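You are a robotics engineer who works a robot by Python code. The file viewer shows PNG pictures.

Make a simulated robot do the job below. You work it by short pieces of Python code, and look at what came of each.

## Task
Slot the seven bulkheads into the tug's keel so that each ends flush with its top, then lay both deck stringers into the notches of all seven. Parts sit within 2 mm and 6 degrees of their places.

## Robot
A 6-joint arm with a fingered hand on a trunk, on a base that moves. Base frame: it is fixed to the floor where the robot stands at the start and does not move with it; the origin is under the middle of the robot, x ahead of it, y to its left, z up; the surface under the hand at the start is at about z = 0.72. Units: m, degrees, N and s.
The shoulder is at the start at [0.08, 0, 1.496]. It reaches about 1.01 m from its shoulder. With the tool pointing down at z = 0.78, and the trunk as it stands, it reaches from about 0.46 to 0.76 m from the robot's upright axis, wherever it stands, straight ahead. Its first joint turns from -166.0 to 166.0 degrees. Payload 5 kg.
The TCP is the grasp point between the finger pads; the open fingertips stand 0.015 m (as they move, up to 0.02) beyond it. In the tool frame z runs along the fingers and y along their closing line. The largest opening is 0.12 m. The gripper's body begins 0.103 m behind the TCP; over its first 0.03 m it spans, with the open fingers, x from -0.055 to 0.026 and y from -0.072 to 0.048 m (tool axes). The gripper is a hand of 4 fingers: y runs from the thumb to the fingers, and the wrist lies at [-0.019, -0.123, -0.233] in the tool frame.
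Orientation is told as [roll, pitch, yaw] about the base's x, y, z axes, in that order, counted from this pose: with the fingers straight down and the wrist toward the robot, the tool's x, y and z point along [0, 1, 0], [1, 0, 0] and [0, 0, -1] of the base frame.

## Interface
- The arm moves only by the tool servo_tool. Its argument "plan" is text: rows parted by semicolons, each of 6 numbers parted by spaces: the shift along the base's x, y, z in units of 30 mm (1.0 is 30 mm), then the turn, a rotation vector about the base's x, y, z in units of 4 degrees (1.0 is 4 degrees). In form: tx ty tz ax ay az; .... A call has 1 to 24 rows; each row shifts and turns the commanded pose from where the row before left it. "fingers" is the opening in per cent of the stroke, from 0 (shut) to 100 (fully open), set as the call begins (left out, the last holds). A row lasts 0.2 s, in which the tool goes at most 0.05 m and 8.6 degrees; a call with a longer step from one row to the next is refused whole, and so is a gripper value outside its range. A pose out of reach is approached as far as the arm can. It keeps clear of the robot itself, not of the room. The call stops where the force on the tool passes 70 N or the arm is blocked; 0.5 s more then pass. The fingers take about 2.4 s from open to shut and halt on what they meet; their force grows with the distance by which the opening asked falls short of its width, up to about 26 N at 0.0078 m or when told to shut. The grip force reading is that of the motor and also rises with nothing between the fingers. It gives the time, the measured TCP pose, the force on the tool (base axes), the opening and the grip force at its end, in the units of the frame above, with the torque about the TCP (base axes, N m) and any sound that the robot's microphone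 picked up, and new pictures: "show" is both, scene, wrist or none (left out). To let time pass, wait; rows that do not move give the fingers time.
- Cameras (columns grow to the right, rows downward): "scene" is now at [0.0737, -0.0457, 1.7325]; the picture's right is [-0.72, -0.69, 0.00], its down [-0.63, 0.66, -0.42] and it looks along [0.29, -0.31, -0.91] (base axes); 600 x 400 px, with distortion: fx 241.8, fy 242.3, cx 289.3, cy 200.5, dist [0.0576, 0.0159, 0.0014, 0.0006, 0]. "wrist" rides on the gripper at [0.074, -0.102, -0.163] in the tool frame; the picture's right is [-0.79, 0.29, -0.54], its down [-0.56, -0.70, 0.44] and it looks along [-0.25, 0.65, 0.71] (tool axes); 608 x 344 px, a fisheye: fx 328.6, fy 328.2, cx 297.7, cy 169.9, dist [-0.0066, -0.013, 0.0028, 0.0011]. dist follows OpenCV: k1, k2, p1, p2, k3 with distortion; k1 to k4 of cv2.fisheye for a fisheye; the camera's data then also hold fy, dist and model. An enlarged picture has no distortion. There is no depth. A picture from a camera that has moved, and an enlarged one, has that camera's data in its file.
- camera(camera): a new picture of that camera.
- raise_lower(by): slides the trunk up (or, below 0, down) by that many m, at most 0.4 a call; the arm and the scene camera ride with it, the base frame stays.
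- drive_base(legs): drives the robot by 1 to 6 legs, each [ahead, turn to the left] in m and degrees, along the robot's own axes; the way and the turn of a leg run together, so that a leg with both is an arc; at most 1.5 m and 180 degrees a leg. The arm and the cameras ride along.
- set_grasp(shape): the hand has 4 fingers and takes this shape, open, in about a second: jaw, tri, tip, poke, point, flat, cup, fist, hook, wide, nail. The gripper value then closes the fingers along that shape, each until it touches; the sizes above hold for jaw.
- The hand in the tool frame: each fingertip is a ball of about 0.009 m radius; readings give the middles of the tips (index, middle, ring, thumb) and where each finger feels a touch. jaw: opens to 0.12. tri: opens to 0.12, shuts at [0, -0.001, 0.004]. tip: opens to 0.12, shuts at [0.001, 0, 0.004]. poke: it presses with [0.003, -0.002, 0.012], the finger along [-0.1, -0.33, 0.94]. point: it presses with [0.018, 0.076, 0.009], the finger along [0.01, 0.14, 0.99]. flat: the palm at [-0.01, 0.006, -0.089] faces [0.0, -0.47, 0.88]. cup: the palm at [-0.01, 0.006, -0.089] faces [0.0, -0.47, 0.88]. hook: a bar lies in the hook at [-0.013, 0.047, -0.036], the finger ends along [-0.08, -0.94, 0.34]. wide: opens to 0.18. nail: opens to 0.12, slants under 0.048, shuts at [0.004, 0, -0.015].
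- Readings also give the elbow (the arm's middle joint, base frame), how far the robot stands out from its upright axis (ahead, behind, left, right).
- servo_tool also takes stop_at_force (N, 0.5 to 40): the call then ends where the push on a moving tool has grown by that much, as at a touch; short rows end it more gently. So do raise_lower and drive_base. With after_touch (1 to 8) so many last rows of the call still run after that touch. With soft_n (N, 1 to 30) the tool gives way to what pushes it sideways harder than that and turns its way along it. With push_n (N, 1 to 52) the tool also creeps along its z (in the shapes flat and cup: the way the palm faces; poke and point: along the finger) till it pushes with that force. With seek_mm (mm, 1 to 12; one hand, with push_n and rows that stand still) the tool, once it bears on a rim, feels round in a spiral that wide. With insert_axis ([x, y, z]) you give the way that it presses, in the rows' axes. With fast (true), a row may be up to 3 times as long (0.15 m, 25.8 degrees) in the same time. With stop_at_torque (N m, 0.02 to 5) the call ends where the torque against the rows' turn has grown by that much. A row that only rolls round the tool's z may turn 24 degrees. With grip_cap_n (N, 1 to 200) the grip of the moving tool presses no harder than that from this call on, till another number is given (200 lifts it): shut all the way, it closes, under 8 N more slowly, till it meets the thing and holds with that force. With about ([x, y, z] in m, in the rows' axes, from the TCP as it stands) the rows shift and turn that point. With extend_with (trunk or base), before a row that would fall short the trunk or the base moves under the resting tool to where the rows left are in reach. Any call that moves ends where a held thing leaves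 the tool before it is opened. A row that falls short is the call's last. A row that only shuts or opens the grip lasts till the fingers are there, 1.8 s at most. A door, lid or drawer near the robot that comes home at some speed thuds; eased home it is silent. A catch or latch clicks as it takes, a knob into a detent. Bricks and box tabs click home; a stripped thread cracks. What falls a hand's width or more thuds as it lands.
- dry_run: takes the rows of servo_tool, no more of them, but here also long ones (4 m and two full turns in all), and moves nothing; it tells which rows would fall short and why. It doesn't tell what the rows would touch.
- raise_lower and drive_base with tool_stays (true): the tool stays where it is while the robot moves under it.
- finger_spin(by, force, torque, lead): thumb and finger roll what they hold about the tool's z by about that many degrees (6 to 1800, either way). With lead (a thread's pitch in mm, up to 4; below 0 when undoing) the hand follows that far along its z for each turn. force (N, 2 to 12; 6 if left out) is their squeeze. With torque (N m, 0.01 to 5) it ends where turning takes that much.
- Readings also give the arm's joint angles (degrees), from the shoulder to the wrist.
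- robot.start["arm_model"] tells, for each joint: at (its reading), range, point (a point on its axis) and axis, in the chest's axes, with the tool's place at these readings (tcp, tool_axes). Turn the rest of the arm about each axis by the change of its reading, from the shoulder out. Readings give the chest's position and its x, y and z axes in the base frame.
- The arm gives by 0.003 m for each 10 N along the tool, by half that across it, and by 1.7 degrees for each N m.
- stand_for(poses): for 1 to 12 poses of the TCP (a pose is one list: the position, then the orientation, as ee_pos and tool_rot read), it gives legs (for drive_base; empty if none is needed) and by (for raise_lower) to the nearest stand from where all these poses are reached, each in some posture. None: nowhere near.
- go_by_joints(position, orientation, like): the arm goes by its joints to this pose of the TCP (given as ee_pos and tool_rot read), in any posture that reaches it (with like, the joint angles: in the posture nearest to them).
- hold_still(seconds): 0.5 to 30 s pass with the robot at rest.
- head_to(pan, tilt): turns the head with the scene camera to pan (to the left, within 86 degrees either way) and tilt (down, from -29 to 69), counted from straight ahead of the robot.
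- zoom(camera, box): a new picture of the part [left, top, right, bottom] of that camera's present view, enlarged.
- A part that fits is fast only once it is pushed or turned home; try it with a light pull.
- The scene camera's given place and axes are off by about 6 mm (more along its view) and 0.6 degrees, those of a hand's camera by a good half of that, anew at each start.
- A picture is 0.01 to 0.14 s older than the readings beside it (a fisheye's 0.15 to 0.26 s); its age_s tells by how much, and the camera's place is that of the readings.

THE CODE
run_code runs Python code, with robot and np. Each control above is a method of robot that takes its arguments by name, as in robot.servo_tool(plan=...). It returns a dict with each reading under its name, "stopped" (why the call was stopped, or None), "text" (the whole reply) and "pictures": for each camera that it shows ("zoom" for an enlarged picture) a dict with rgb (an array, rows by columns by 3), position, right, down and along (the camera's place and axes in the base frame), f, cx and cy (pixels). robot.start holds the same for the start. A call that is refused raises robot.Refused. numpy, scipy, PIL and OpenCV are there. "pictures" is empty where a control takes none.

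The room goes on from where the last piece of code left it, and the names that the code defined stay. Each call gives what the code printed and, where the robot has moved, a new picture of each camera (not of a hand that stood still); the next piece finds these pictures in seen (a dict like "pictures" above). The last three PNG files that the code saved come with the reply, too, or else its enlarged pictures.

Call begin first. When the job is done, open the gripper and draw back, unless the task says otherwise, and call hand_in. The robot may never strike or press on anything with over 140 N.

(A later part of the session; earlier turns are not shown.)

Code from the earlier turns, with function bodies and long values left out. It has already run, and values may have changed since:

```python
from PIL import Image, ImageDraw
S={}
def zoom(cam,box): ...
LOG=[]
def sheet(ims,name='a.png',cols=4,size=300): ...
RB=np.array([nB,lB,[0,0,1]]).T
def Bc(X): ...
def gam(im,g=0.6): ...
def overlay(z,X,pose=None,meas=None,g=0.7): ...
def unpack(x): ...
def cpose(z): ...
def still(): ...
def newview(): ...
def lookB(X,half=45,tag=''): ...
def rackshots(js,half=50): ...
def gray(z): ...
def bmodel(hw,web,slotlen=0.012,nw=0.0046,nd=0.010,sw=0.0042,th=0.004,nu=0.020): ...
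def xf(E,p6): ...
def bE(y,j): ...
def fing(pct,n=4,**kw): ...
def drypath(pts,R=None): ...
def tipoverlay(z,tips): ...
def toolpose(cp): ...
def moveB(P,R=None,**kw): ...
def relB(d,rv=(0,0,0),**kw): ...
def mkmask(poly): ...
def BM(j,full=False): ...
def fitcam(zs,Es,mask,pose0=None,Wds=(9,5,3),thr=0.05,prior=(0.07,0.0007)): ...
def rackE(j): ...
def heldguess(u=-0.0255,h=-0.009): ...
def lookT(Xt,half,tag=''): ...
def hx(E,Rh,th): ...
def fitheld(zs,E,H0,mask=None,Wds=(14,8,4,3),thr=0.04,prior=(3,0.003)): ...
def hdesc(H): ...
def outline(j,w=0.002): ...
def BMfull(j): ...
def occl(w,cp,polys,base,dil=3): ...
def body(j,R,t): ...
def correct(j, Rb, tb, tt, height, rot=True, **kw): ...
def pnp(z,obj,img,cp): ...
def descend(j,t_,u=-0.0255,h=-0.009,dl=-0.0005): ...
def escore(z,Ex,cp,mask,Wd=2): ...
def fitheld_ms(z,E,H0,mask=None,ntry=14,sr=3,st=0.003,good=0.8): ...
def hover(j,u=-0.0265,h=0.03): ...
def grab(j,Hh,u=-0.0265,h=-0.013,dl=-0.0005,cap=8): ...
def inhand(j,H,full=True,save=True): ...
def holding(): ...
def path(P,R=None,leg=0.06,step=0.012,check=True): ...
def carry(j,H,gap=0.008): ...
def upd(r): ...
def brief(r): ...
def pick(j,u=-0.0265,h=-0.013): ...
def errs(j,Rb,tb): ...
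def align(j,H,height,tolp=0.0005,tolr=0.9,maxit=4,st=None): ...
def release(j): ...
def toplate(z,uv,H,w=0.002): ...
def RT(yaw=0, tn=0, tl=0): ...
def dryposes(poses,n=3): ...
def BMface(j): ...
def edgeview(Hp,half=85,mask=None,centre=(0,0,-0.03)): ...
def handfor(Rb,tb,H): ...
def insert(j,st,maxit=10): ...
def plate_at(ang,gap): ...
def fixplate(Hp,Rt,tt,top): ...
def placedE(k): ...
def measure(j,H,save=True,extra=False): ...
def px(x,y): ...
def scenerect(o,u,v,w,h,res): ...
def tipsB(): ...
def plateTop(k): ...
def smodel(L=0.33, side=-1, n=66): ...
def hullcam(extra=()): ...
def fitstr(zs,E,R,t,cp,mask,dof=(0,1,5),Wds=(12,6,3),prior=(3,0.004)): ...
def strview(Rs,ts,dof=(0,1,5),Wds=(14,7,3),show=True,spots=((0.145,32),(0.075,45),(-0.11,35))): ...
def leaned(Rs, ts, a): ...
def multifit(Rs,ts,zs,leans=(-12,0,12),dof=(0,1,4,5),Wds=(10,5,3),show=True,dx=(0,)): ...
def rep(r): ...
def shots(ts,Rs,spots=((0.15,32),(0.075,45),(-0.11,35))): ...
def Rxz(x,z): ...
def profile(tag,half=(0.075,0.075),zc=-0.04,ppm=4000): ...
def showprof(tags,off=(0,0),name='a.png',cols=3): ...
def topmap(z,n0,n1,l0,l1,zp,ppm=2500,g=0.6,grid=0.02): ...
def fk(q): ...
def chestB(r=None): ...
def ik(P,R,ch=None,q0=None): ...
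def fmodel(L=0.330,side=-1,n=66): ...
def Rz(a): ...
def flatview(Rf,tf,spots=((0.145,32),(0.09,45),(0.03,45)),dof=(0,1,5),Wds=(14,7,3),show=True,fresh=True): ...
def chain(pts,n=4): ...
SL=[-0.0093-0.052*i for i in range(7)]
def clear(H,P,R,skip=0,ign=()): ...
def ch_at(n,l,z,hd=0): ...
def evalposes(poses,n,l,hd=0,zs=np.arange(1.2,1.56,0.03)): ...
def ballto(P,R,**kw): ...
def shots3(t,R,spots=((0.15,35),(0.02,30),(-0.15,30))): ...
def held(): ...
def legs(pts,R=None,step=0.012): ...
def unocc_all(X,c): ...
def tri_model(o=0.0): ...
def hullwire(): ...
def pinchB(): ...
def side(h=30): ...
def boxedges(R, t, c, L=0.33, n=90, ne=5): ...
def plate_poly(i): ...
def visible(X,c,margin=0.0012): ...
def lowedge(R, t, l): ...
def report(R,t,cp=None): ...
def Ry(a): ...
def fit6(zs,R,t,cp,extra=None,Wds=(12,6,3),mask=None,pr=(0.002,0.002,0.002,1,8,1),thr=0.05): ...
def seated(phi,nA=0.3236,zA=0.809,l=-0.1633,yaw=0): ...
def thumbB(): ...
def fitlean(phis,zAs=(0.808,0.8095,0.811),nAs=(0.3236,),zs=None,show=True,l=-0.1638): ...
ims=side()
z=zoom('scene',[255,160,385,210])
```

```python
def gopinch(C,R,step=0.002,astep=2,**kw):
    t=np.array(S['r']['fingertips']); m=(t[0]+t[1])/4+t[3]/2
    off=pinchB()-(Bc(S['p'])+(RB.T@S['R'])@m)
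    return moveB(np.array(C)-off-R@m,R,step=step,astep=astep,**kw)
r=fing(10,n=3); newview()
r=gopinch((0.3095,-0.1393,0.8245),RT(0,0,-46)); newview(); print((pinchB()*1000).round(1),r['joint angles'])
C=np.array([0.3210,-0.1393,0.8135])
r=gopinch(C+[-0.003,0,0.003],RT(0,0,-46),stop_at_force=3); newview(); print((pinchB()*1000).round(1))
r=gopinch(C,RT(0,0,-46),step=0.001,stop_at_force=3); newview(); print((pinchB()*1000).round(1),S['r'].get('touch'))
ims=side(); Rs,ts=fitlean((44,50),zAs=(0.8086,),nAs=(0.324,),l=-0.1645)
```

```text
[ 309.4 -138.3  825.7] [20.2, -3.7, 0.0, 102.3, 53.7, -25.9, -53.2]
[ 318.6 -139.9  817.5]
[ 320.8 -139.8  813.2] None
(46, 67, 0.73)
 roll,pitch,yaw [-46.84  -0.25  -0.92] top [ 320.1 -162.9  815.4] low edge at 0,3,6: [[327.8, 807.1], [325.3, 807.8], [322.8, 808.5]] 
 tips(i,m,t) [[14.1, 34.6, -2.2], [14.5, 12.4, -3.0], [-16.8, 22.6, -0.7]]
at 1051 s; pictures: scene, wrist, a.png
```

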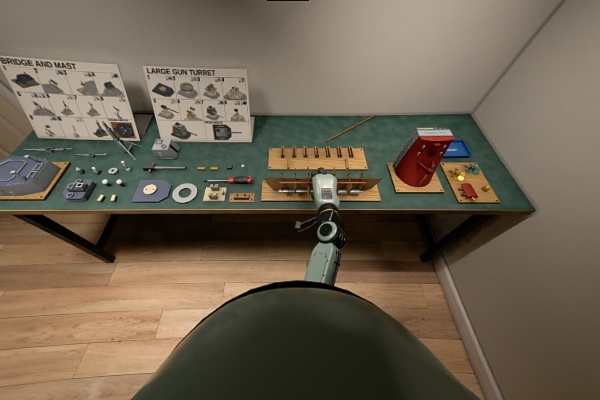

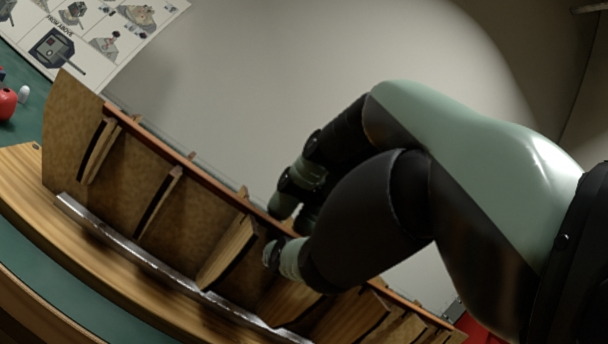

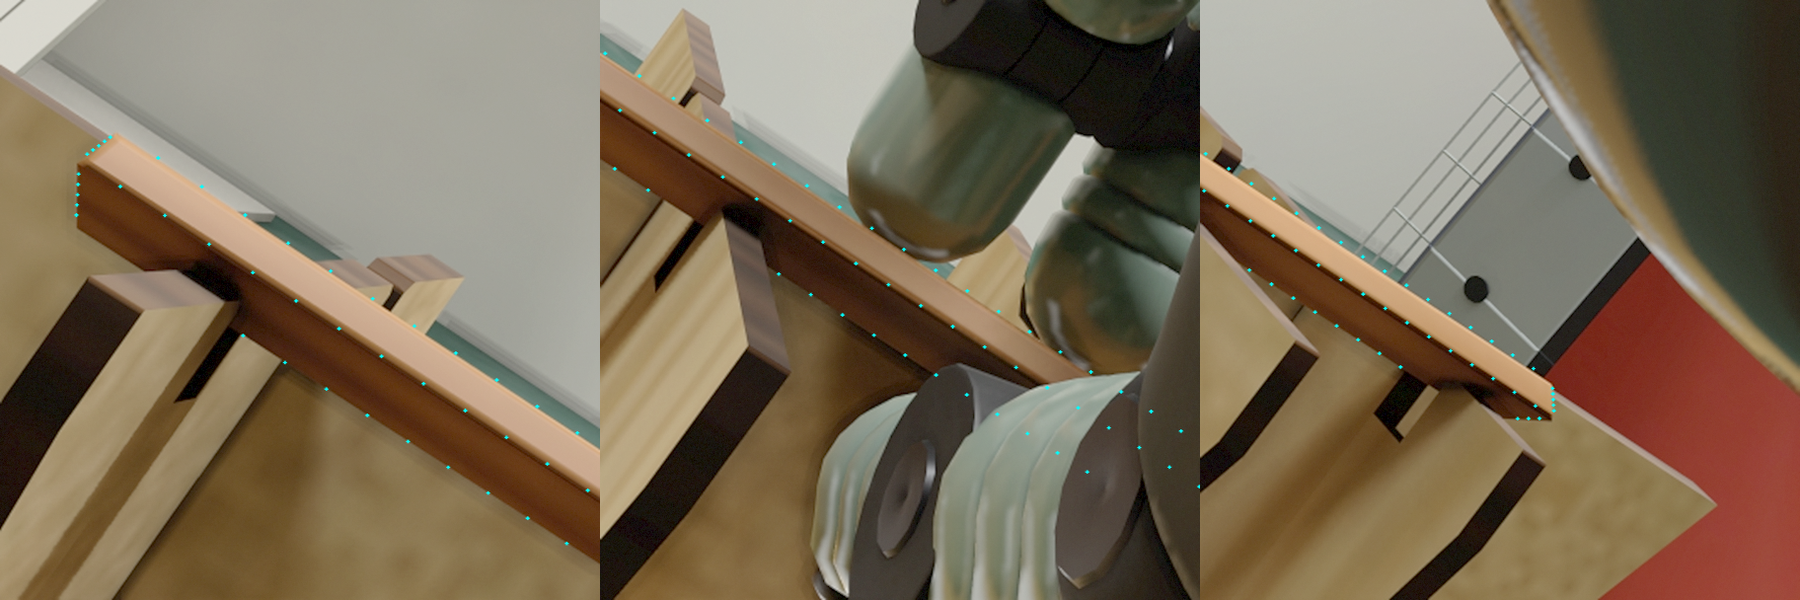

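```python
r=fing(0,n=6,grip_cap_n=3); newview(); rep(S['r']); print(S['r']['fingertips'],(pinchB()*1000).round(1))
def touchB():
    Rt_,tt=toolpose(cpose(S['w'])); return [None if t is None else ((Rt_@np.array(t)+tt)*1000).round(1).tolist() for t in (S['r'].get('touch') or [])]
print(touchB())
ims=side(); sheet(ims,cols=3,size=600)
z=zoom('scene',[255,160,385,210]); Image.fromarray(z['rgb']).resize((1400,int(1400*z['rgb'].shape[0]/z['rgb'].shape[1]))).save('c.png')
```

```text
1053.0 [ 318.1 -140.8  817.4] F [-0.48, 0.01, 0.4] gf 3.1 [[0.0111, 0.0019, 0.005], [-0.0106, 0.0018, 0.0045], None, [0.0005, -0.0018, 0.0037]] [[0.0105, 0.0104, 0.0042], [0.0003, -0.0102, 0.0037]]
[[0.0105, 0.0104, 0.0042], [-0.0107, 0.0104, 0.0051], [-0.0327, -0.0074, -0.0712], [0.0003, -0.0102, 0.0037]] [ 321.  -139.6  813.7]
[[322.9, -128.6, 814.3], [322.5, -150.3, 814.7], None, [319.4, -139.2, 812.6]]
at 1053 s; pictures: scene, wrist, a.png, c.png
```

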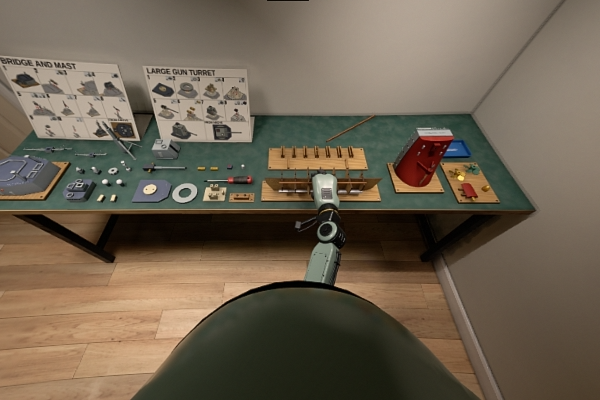

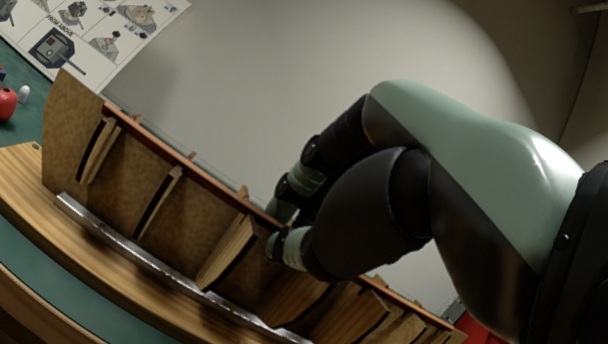

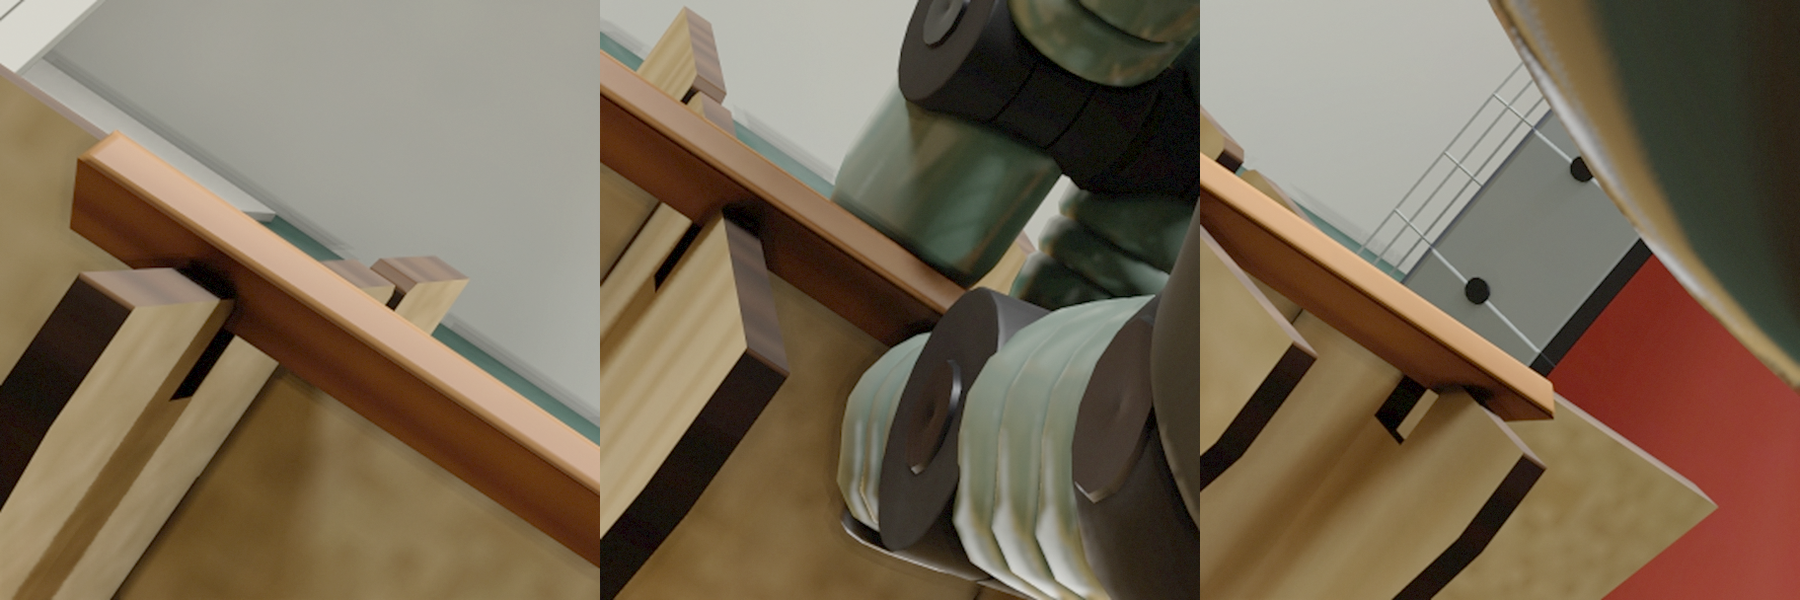

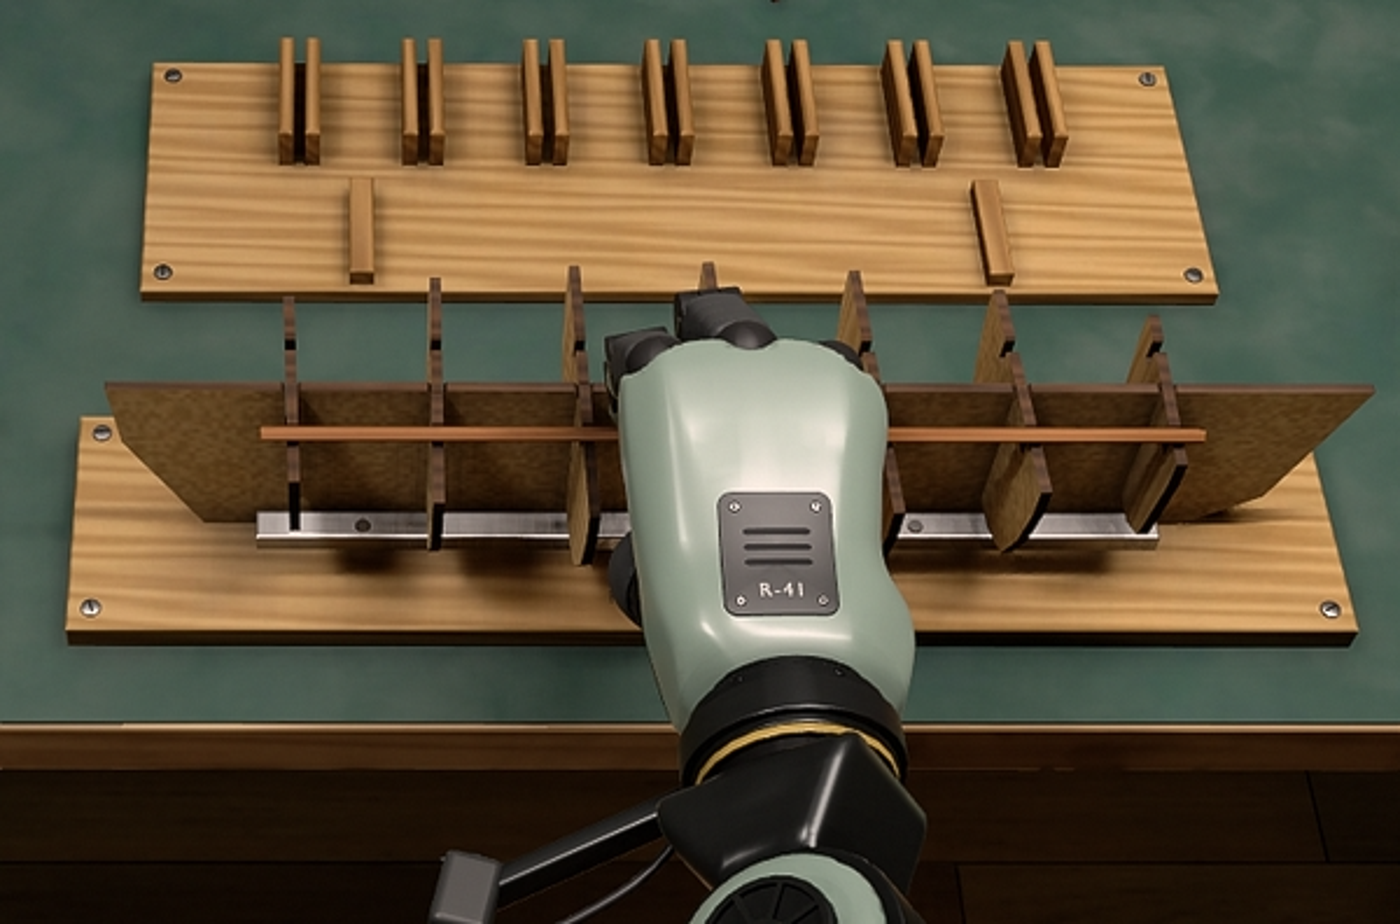

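```python
ims=[]
for th,C in ((36,(0.3212,-0.1395,0.8133)),(26,(0.3217,-0.1395,0.8132))):
    r=gopinch(C,RT(0,0,-th),step=0.001,astep=1.5,stop_at_force=4); newview(); rep(S['r']); print(th,(pinchB()*1000).round(1),touchB()); ims+=side()
sheet(ims,cols=3,size=550)
z=zoom('scene',[255,160,385,210]); Image.fromarray(z['rgb']).resize((1400,int(1400*z['rgb'].shape[0]/z['rgb'].shape[1]))).save('c.png')
```

```text
1055.2 [ 318.4 -140.8  817.3] F [1.8, 0.38, 2.33] gf 3.5 [[0.0109, 0.0025, 0.0051], [-0.0105, 0.0028, 0.0051], None, [-0.0008, -0.0008, 0.0038]] [[0.0109, 0.0112, 0.0047], [0.0, -0.0092, 0.0038]]
36 [ 321.6 -139.4  813.9] [[323.3, -128.6, 814.3], [323.7, -150.0, 814.5], None, [319.9, -140.3, 813.4]]
1057.6 [ 318.5 -139.8  817. ] F [1.9, -0.37, 1.82] gf 3.0 [[0.0114, 0.0035, 0.004], [-0.0115, 0.0037, 0.0051], None, [-0.0003, -0.001, 0.0041]] [[0.0109, 0.0112, 0.0047], [0.0, -0.0092, 0.0038]]
26 [ 321.3 -139.8  813.6] [[323.6, -128.5, 815.1], [324.3, -151.4, 814.2], None, [319.6, -140.2, 813.0]]
at 1058 s; pictures: scene, wrist, a.png, c.png
```

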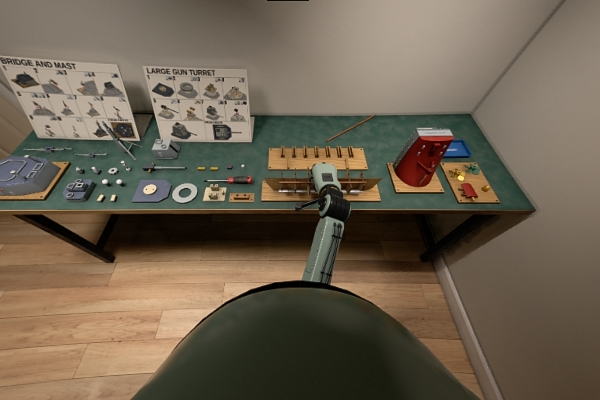

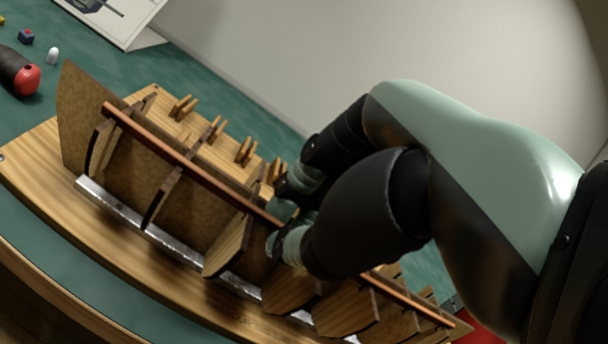

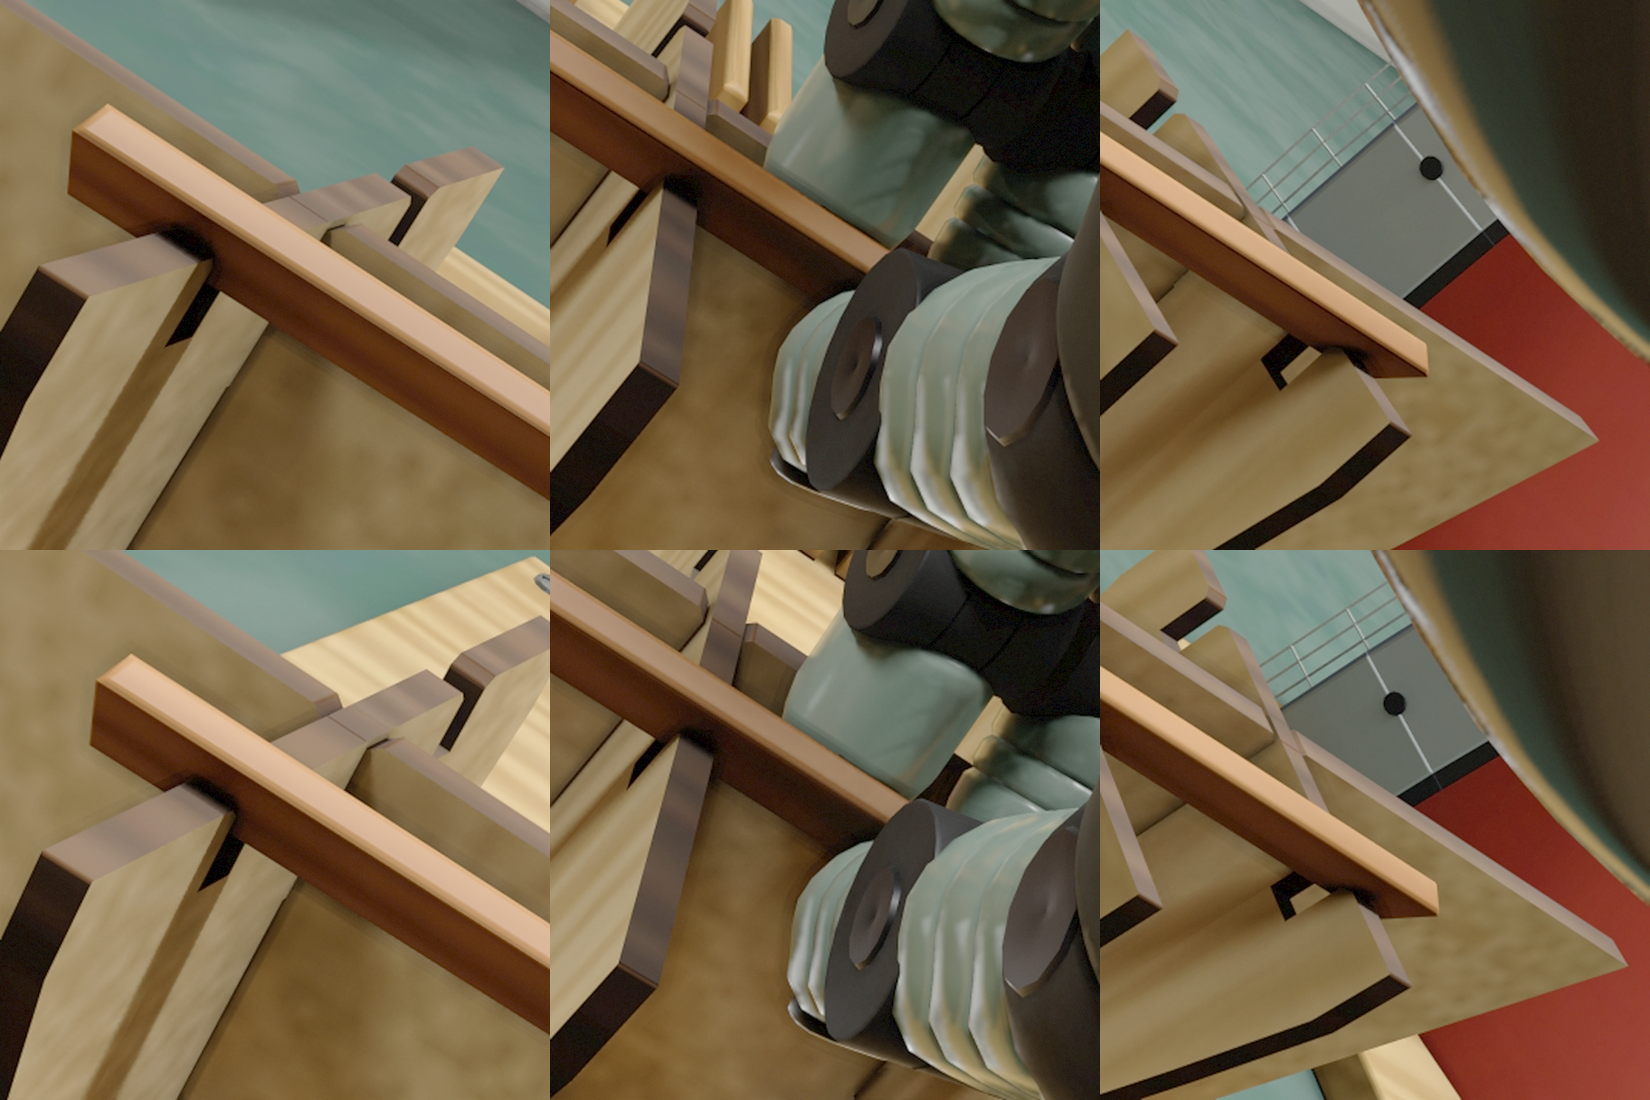

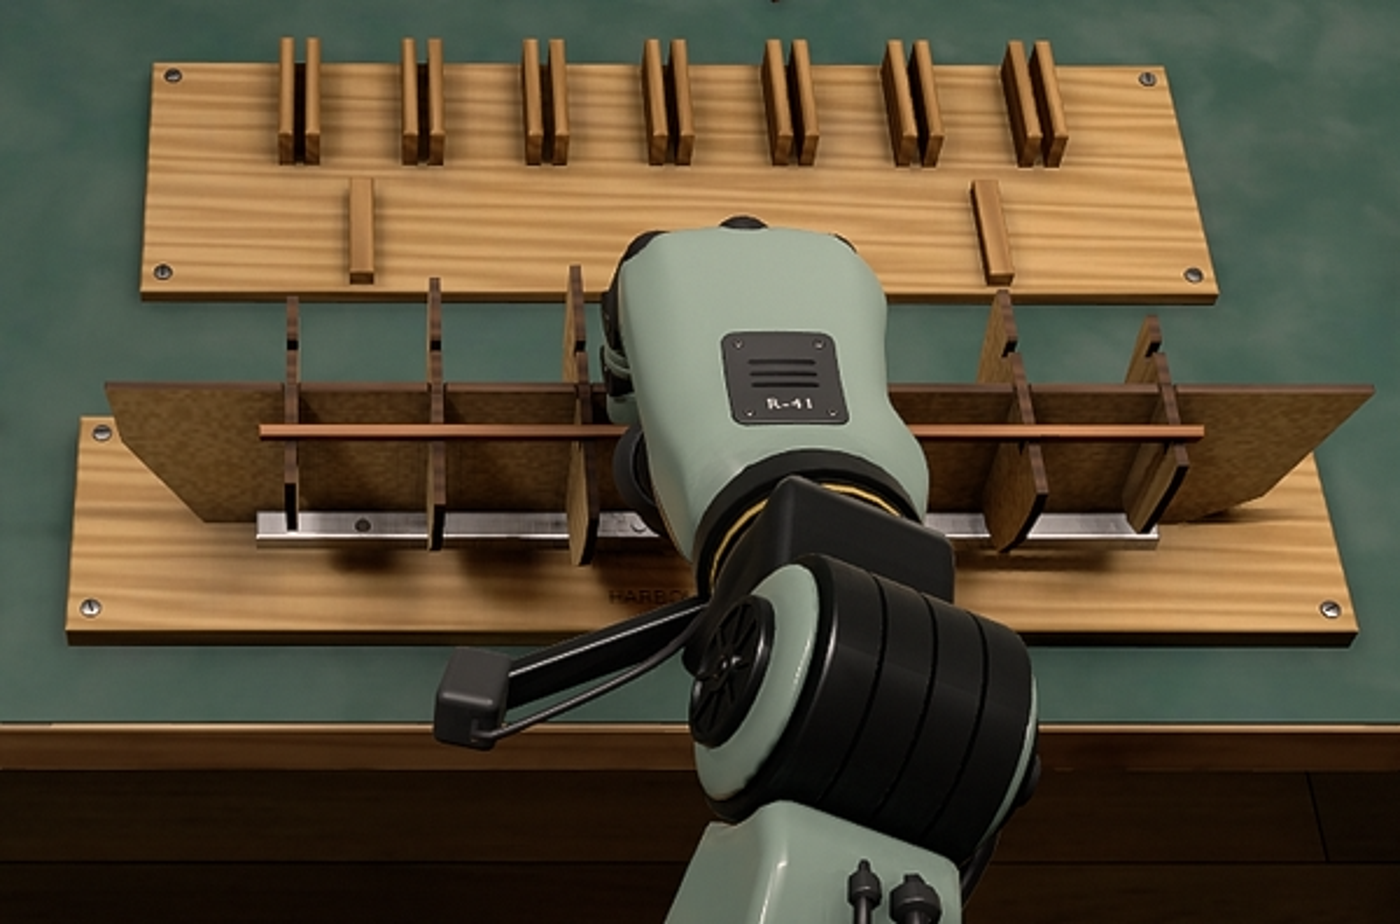

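```python
ims=[]
for th,C in ((17,(0.3230,-0.1398,0.8128)),(10,(0.3236,-0.1398,0.8122))):
    r=gopinch(C,RT(0,0,-th),step=0.001,astep=1.5,stop_at_force=4); newview(); rep(S['r']); print(th,(pinchB()*1000).round(1),touchB()); ims+=side()
    if r['stopped']: break
sheet(ims,cols=3,size=550)
z=zoom('scene',[255,160,385,210]); Image.fromarray(z['rgb']).resize((1400,int(1400*z['rgb'].shape[0]/z['rgb'].shape[1]))).save('c.png')
```

```text
1060.0 [ 321.7 -140.   815.4] F [0.29, 0.06, 2.01] gf 3.5 [[0.0115, 0.0033, 0.0041], [-0.0108, 0.0087, 0.0066], None, [0.0004, -0.0011, 0.0042]] [[0.0111, 0.0098, 0.0053], [0.0, -0.0092, 0.0038]]
17 [ 322.6 -139.1  811.3] [[325.2, -127.7, 812.5], [331.1, -150.0, 811.7], None, [321.0, -138.8, 811.1]]
1061.8 [ 323.  -140.7  817.8] F [-0.14, 1.21, 4.06] gf 3.0 [[0.0113, 0.0027, 0.0039], [-0.0107, 0.0108, 0.0073], None, [-0.0001, -0.002, 0.0037]] [[0.0113, 0.0098, 0.0039], [-0.0001, -0.0104, 0.0036]]
10 [ 322.7 -140.4  813.8] [[325.8, -129.1, 814.4], [334.3, -151.2, 812.5], None, [321.1, -140.5, 813.8]]
at 1062 s; pictures: scene, wrist, a.png, c.png
```

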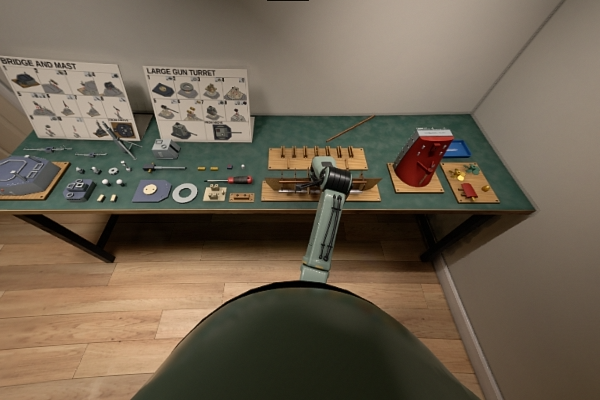

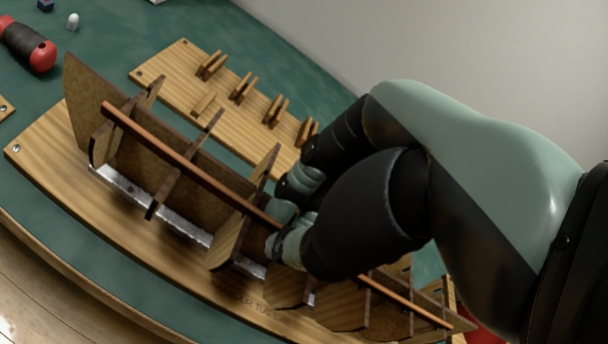

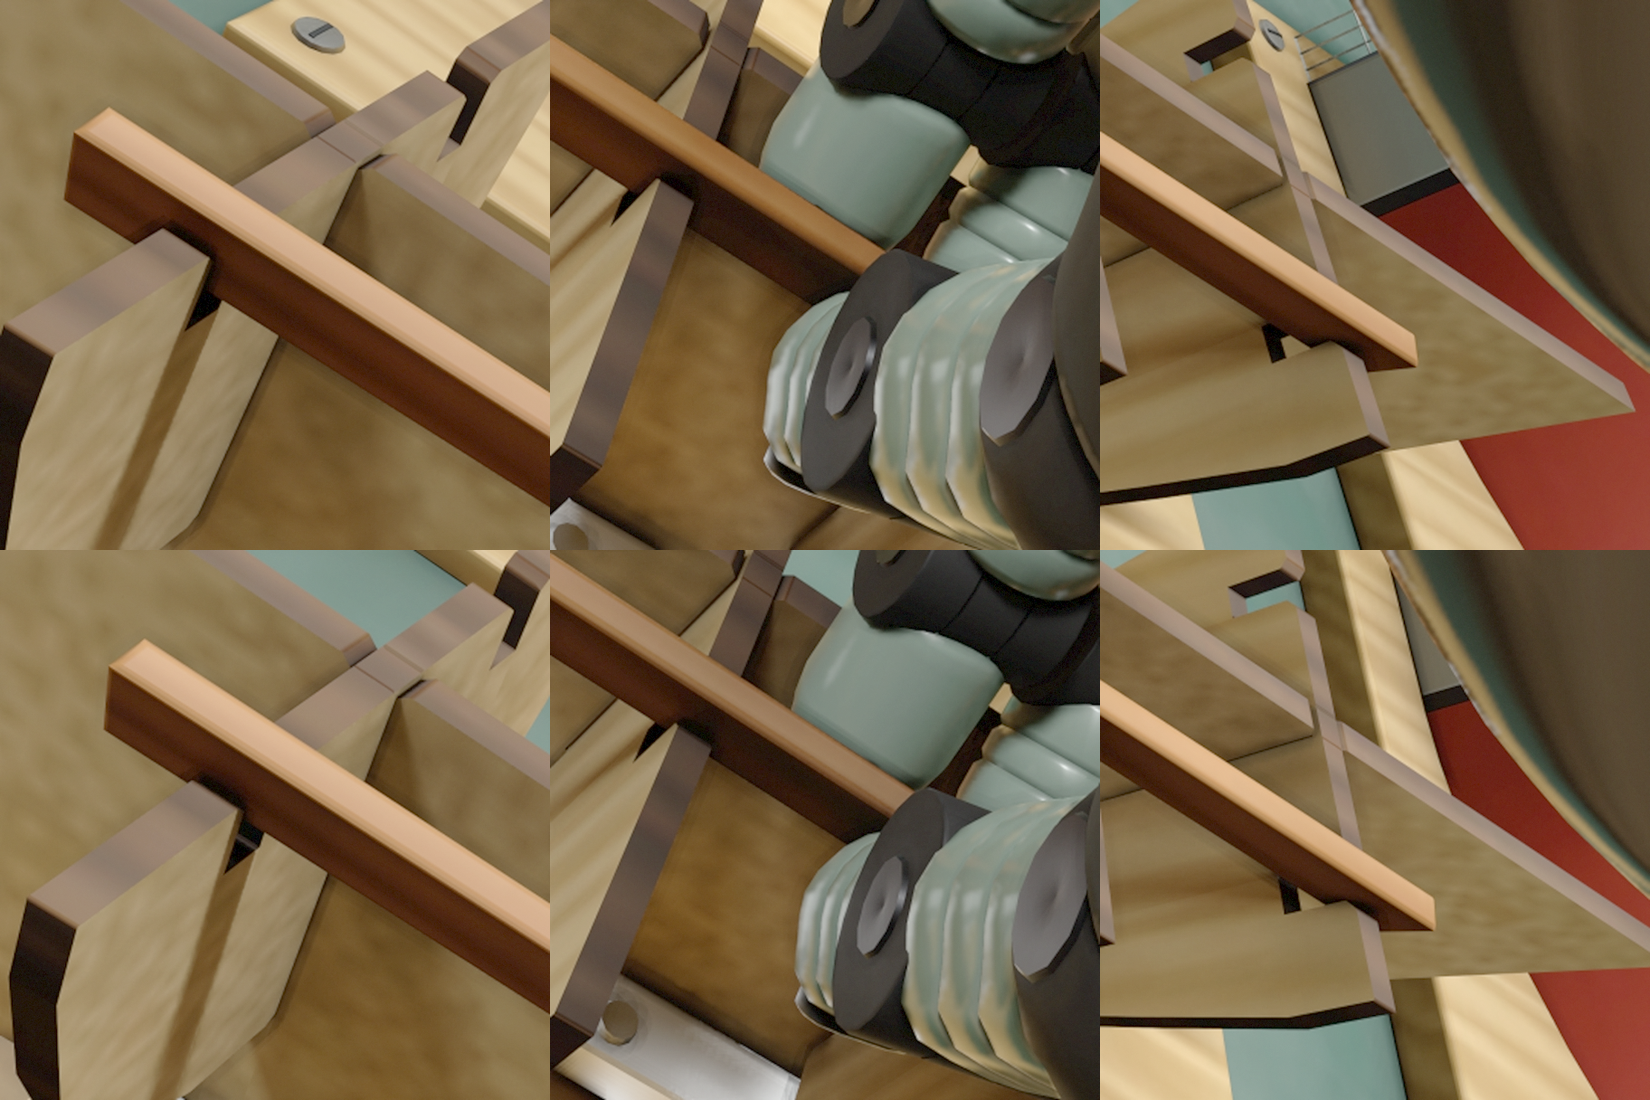

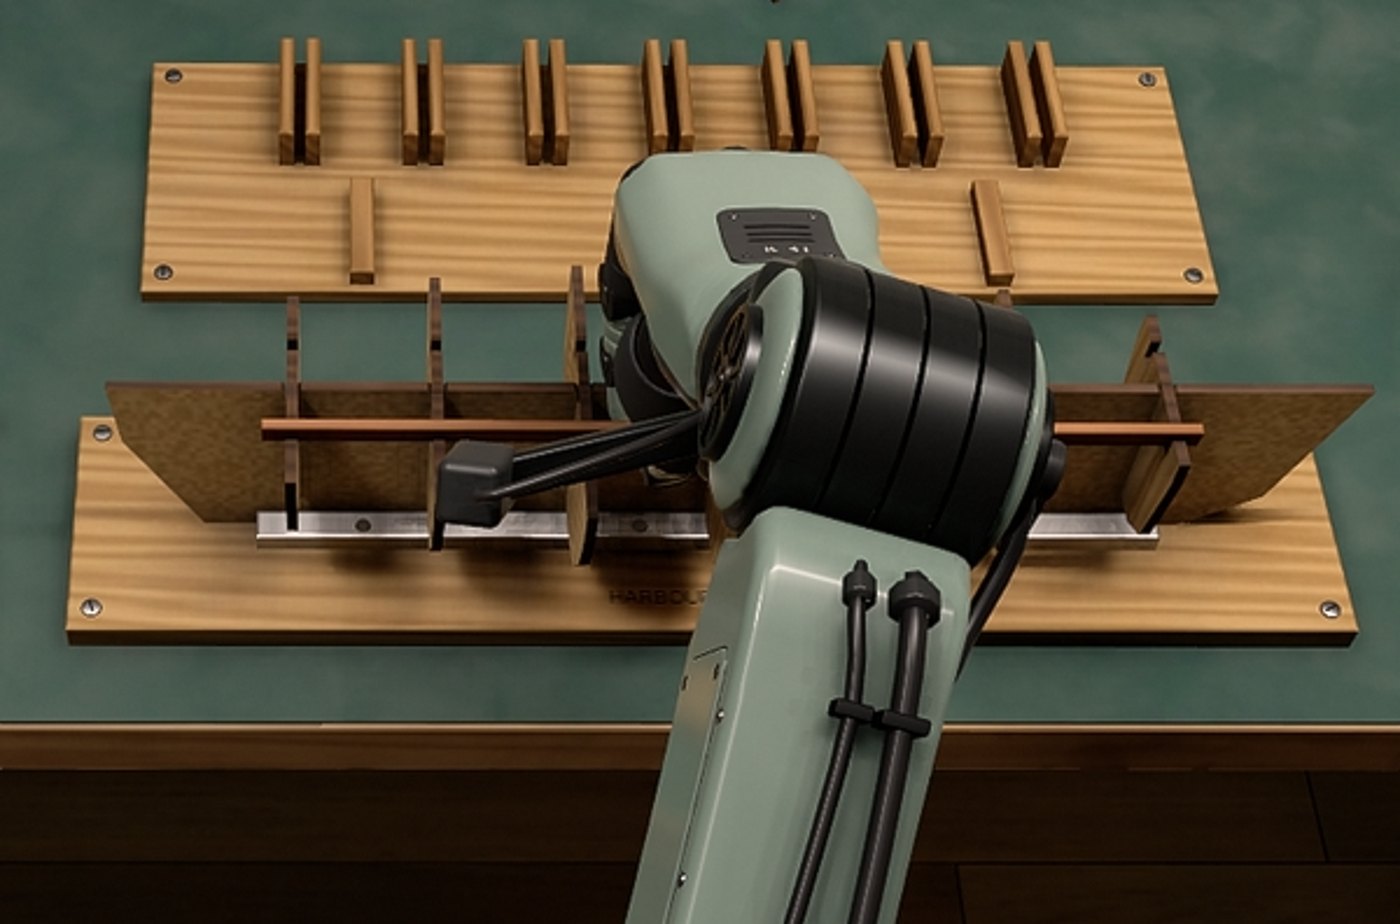

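```python
r=fing(6,n=5); newview(); rep(S['r']); ims=side()
r=relB([-0.001,0,0.008],step=0.002); newview(); rep(S['r']); ims+=side()
sheet(ims,cols=3,size=550)
```

```text
1065.1 [ 322.  -141.4  819.3] F [-4.05, 1.2, 2.61] gf 0.1 [[0.0077, 0.02, 0.0095], [-0.0099, 0.0196, 0.0099], None, None] [[0.0115, 0.014, 0.0042], [0.0004, -0.0125, 0.0036]]
1067.1 [ 322.7 -141.3  824.9] F [-0.43, 0.26, 0.05] gf 0.0 None [[0.0111, 0.0107, 0.0043], [0.0004, -0.0138, 0.0034]]
at 1067 s; pictures: scene, wrist, a.png
```

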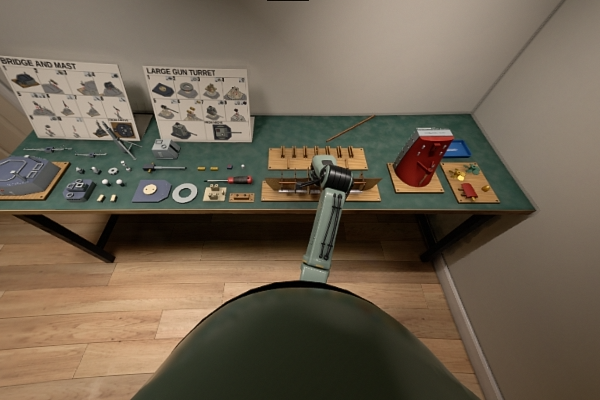

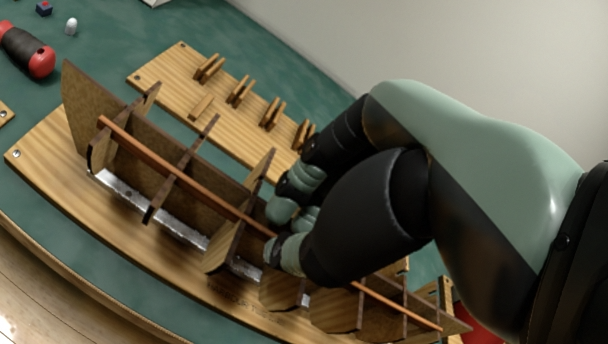

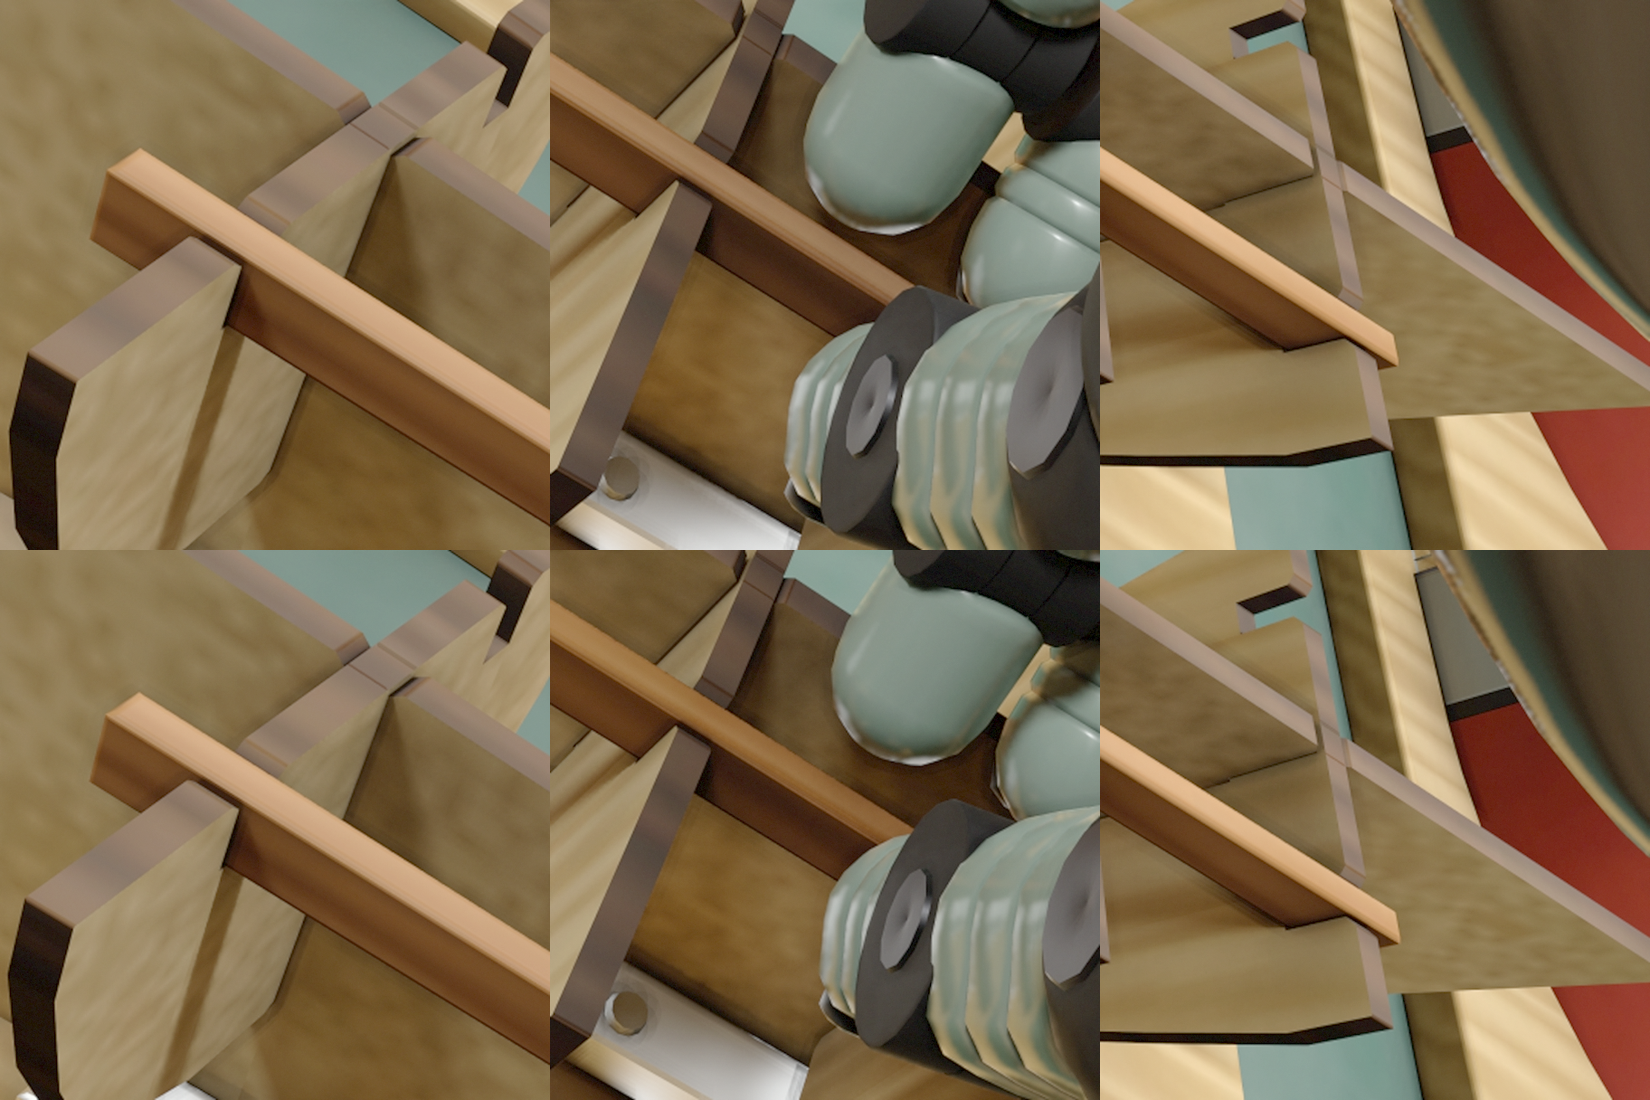

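```python
r=relB([-0.01,0,0.035],step=0.008)
r=moveB((0.262,-0.139,0.86),RT(0,0,-60),step=0.008,astep=3); r=fing(40,n=5)
r=moveB((0.255,-0.139,0.8215),RT(0,0,-60),step=0.008,stop_at_force=4); rep(r)
newview(); cp=cpose(S['w']); print(cp[1])
def inspect_row(n,ls,h=18,name='a.png',cols=4,size=450,z0=0.808):
    zs=[lookB((n,l,z0),h) for l in ls]
    sheet([gam(z['rgb'],0.55) for z in zs],name=name,cols=cols,size=size); return zs
zs=inspect_row(0.3236,SL+[0.04])
Image.fromarray(S['w']['rgb']).resize((1216,688)).save('b.png')
```

```text
1076.2 [ 256.7 -137.5  819.4] F [-0.3, 0.0, -1.2] gf 0.1 None [[0.0112, 0.0328, 0.0041], [0.0001, -0.034, 0.0033]]
[ 0.0597 -0.0673  0.8136]
at 1077 s; pictures: scene, wrist, a.png, b.png
```

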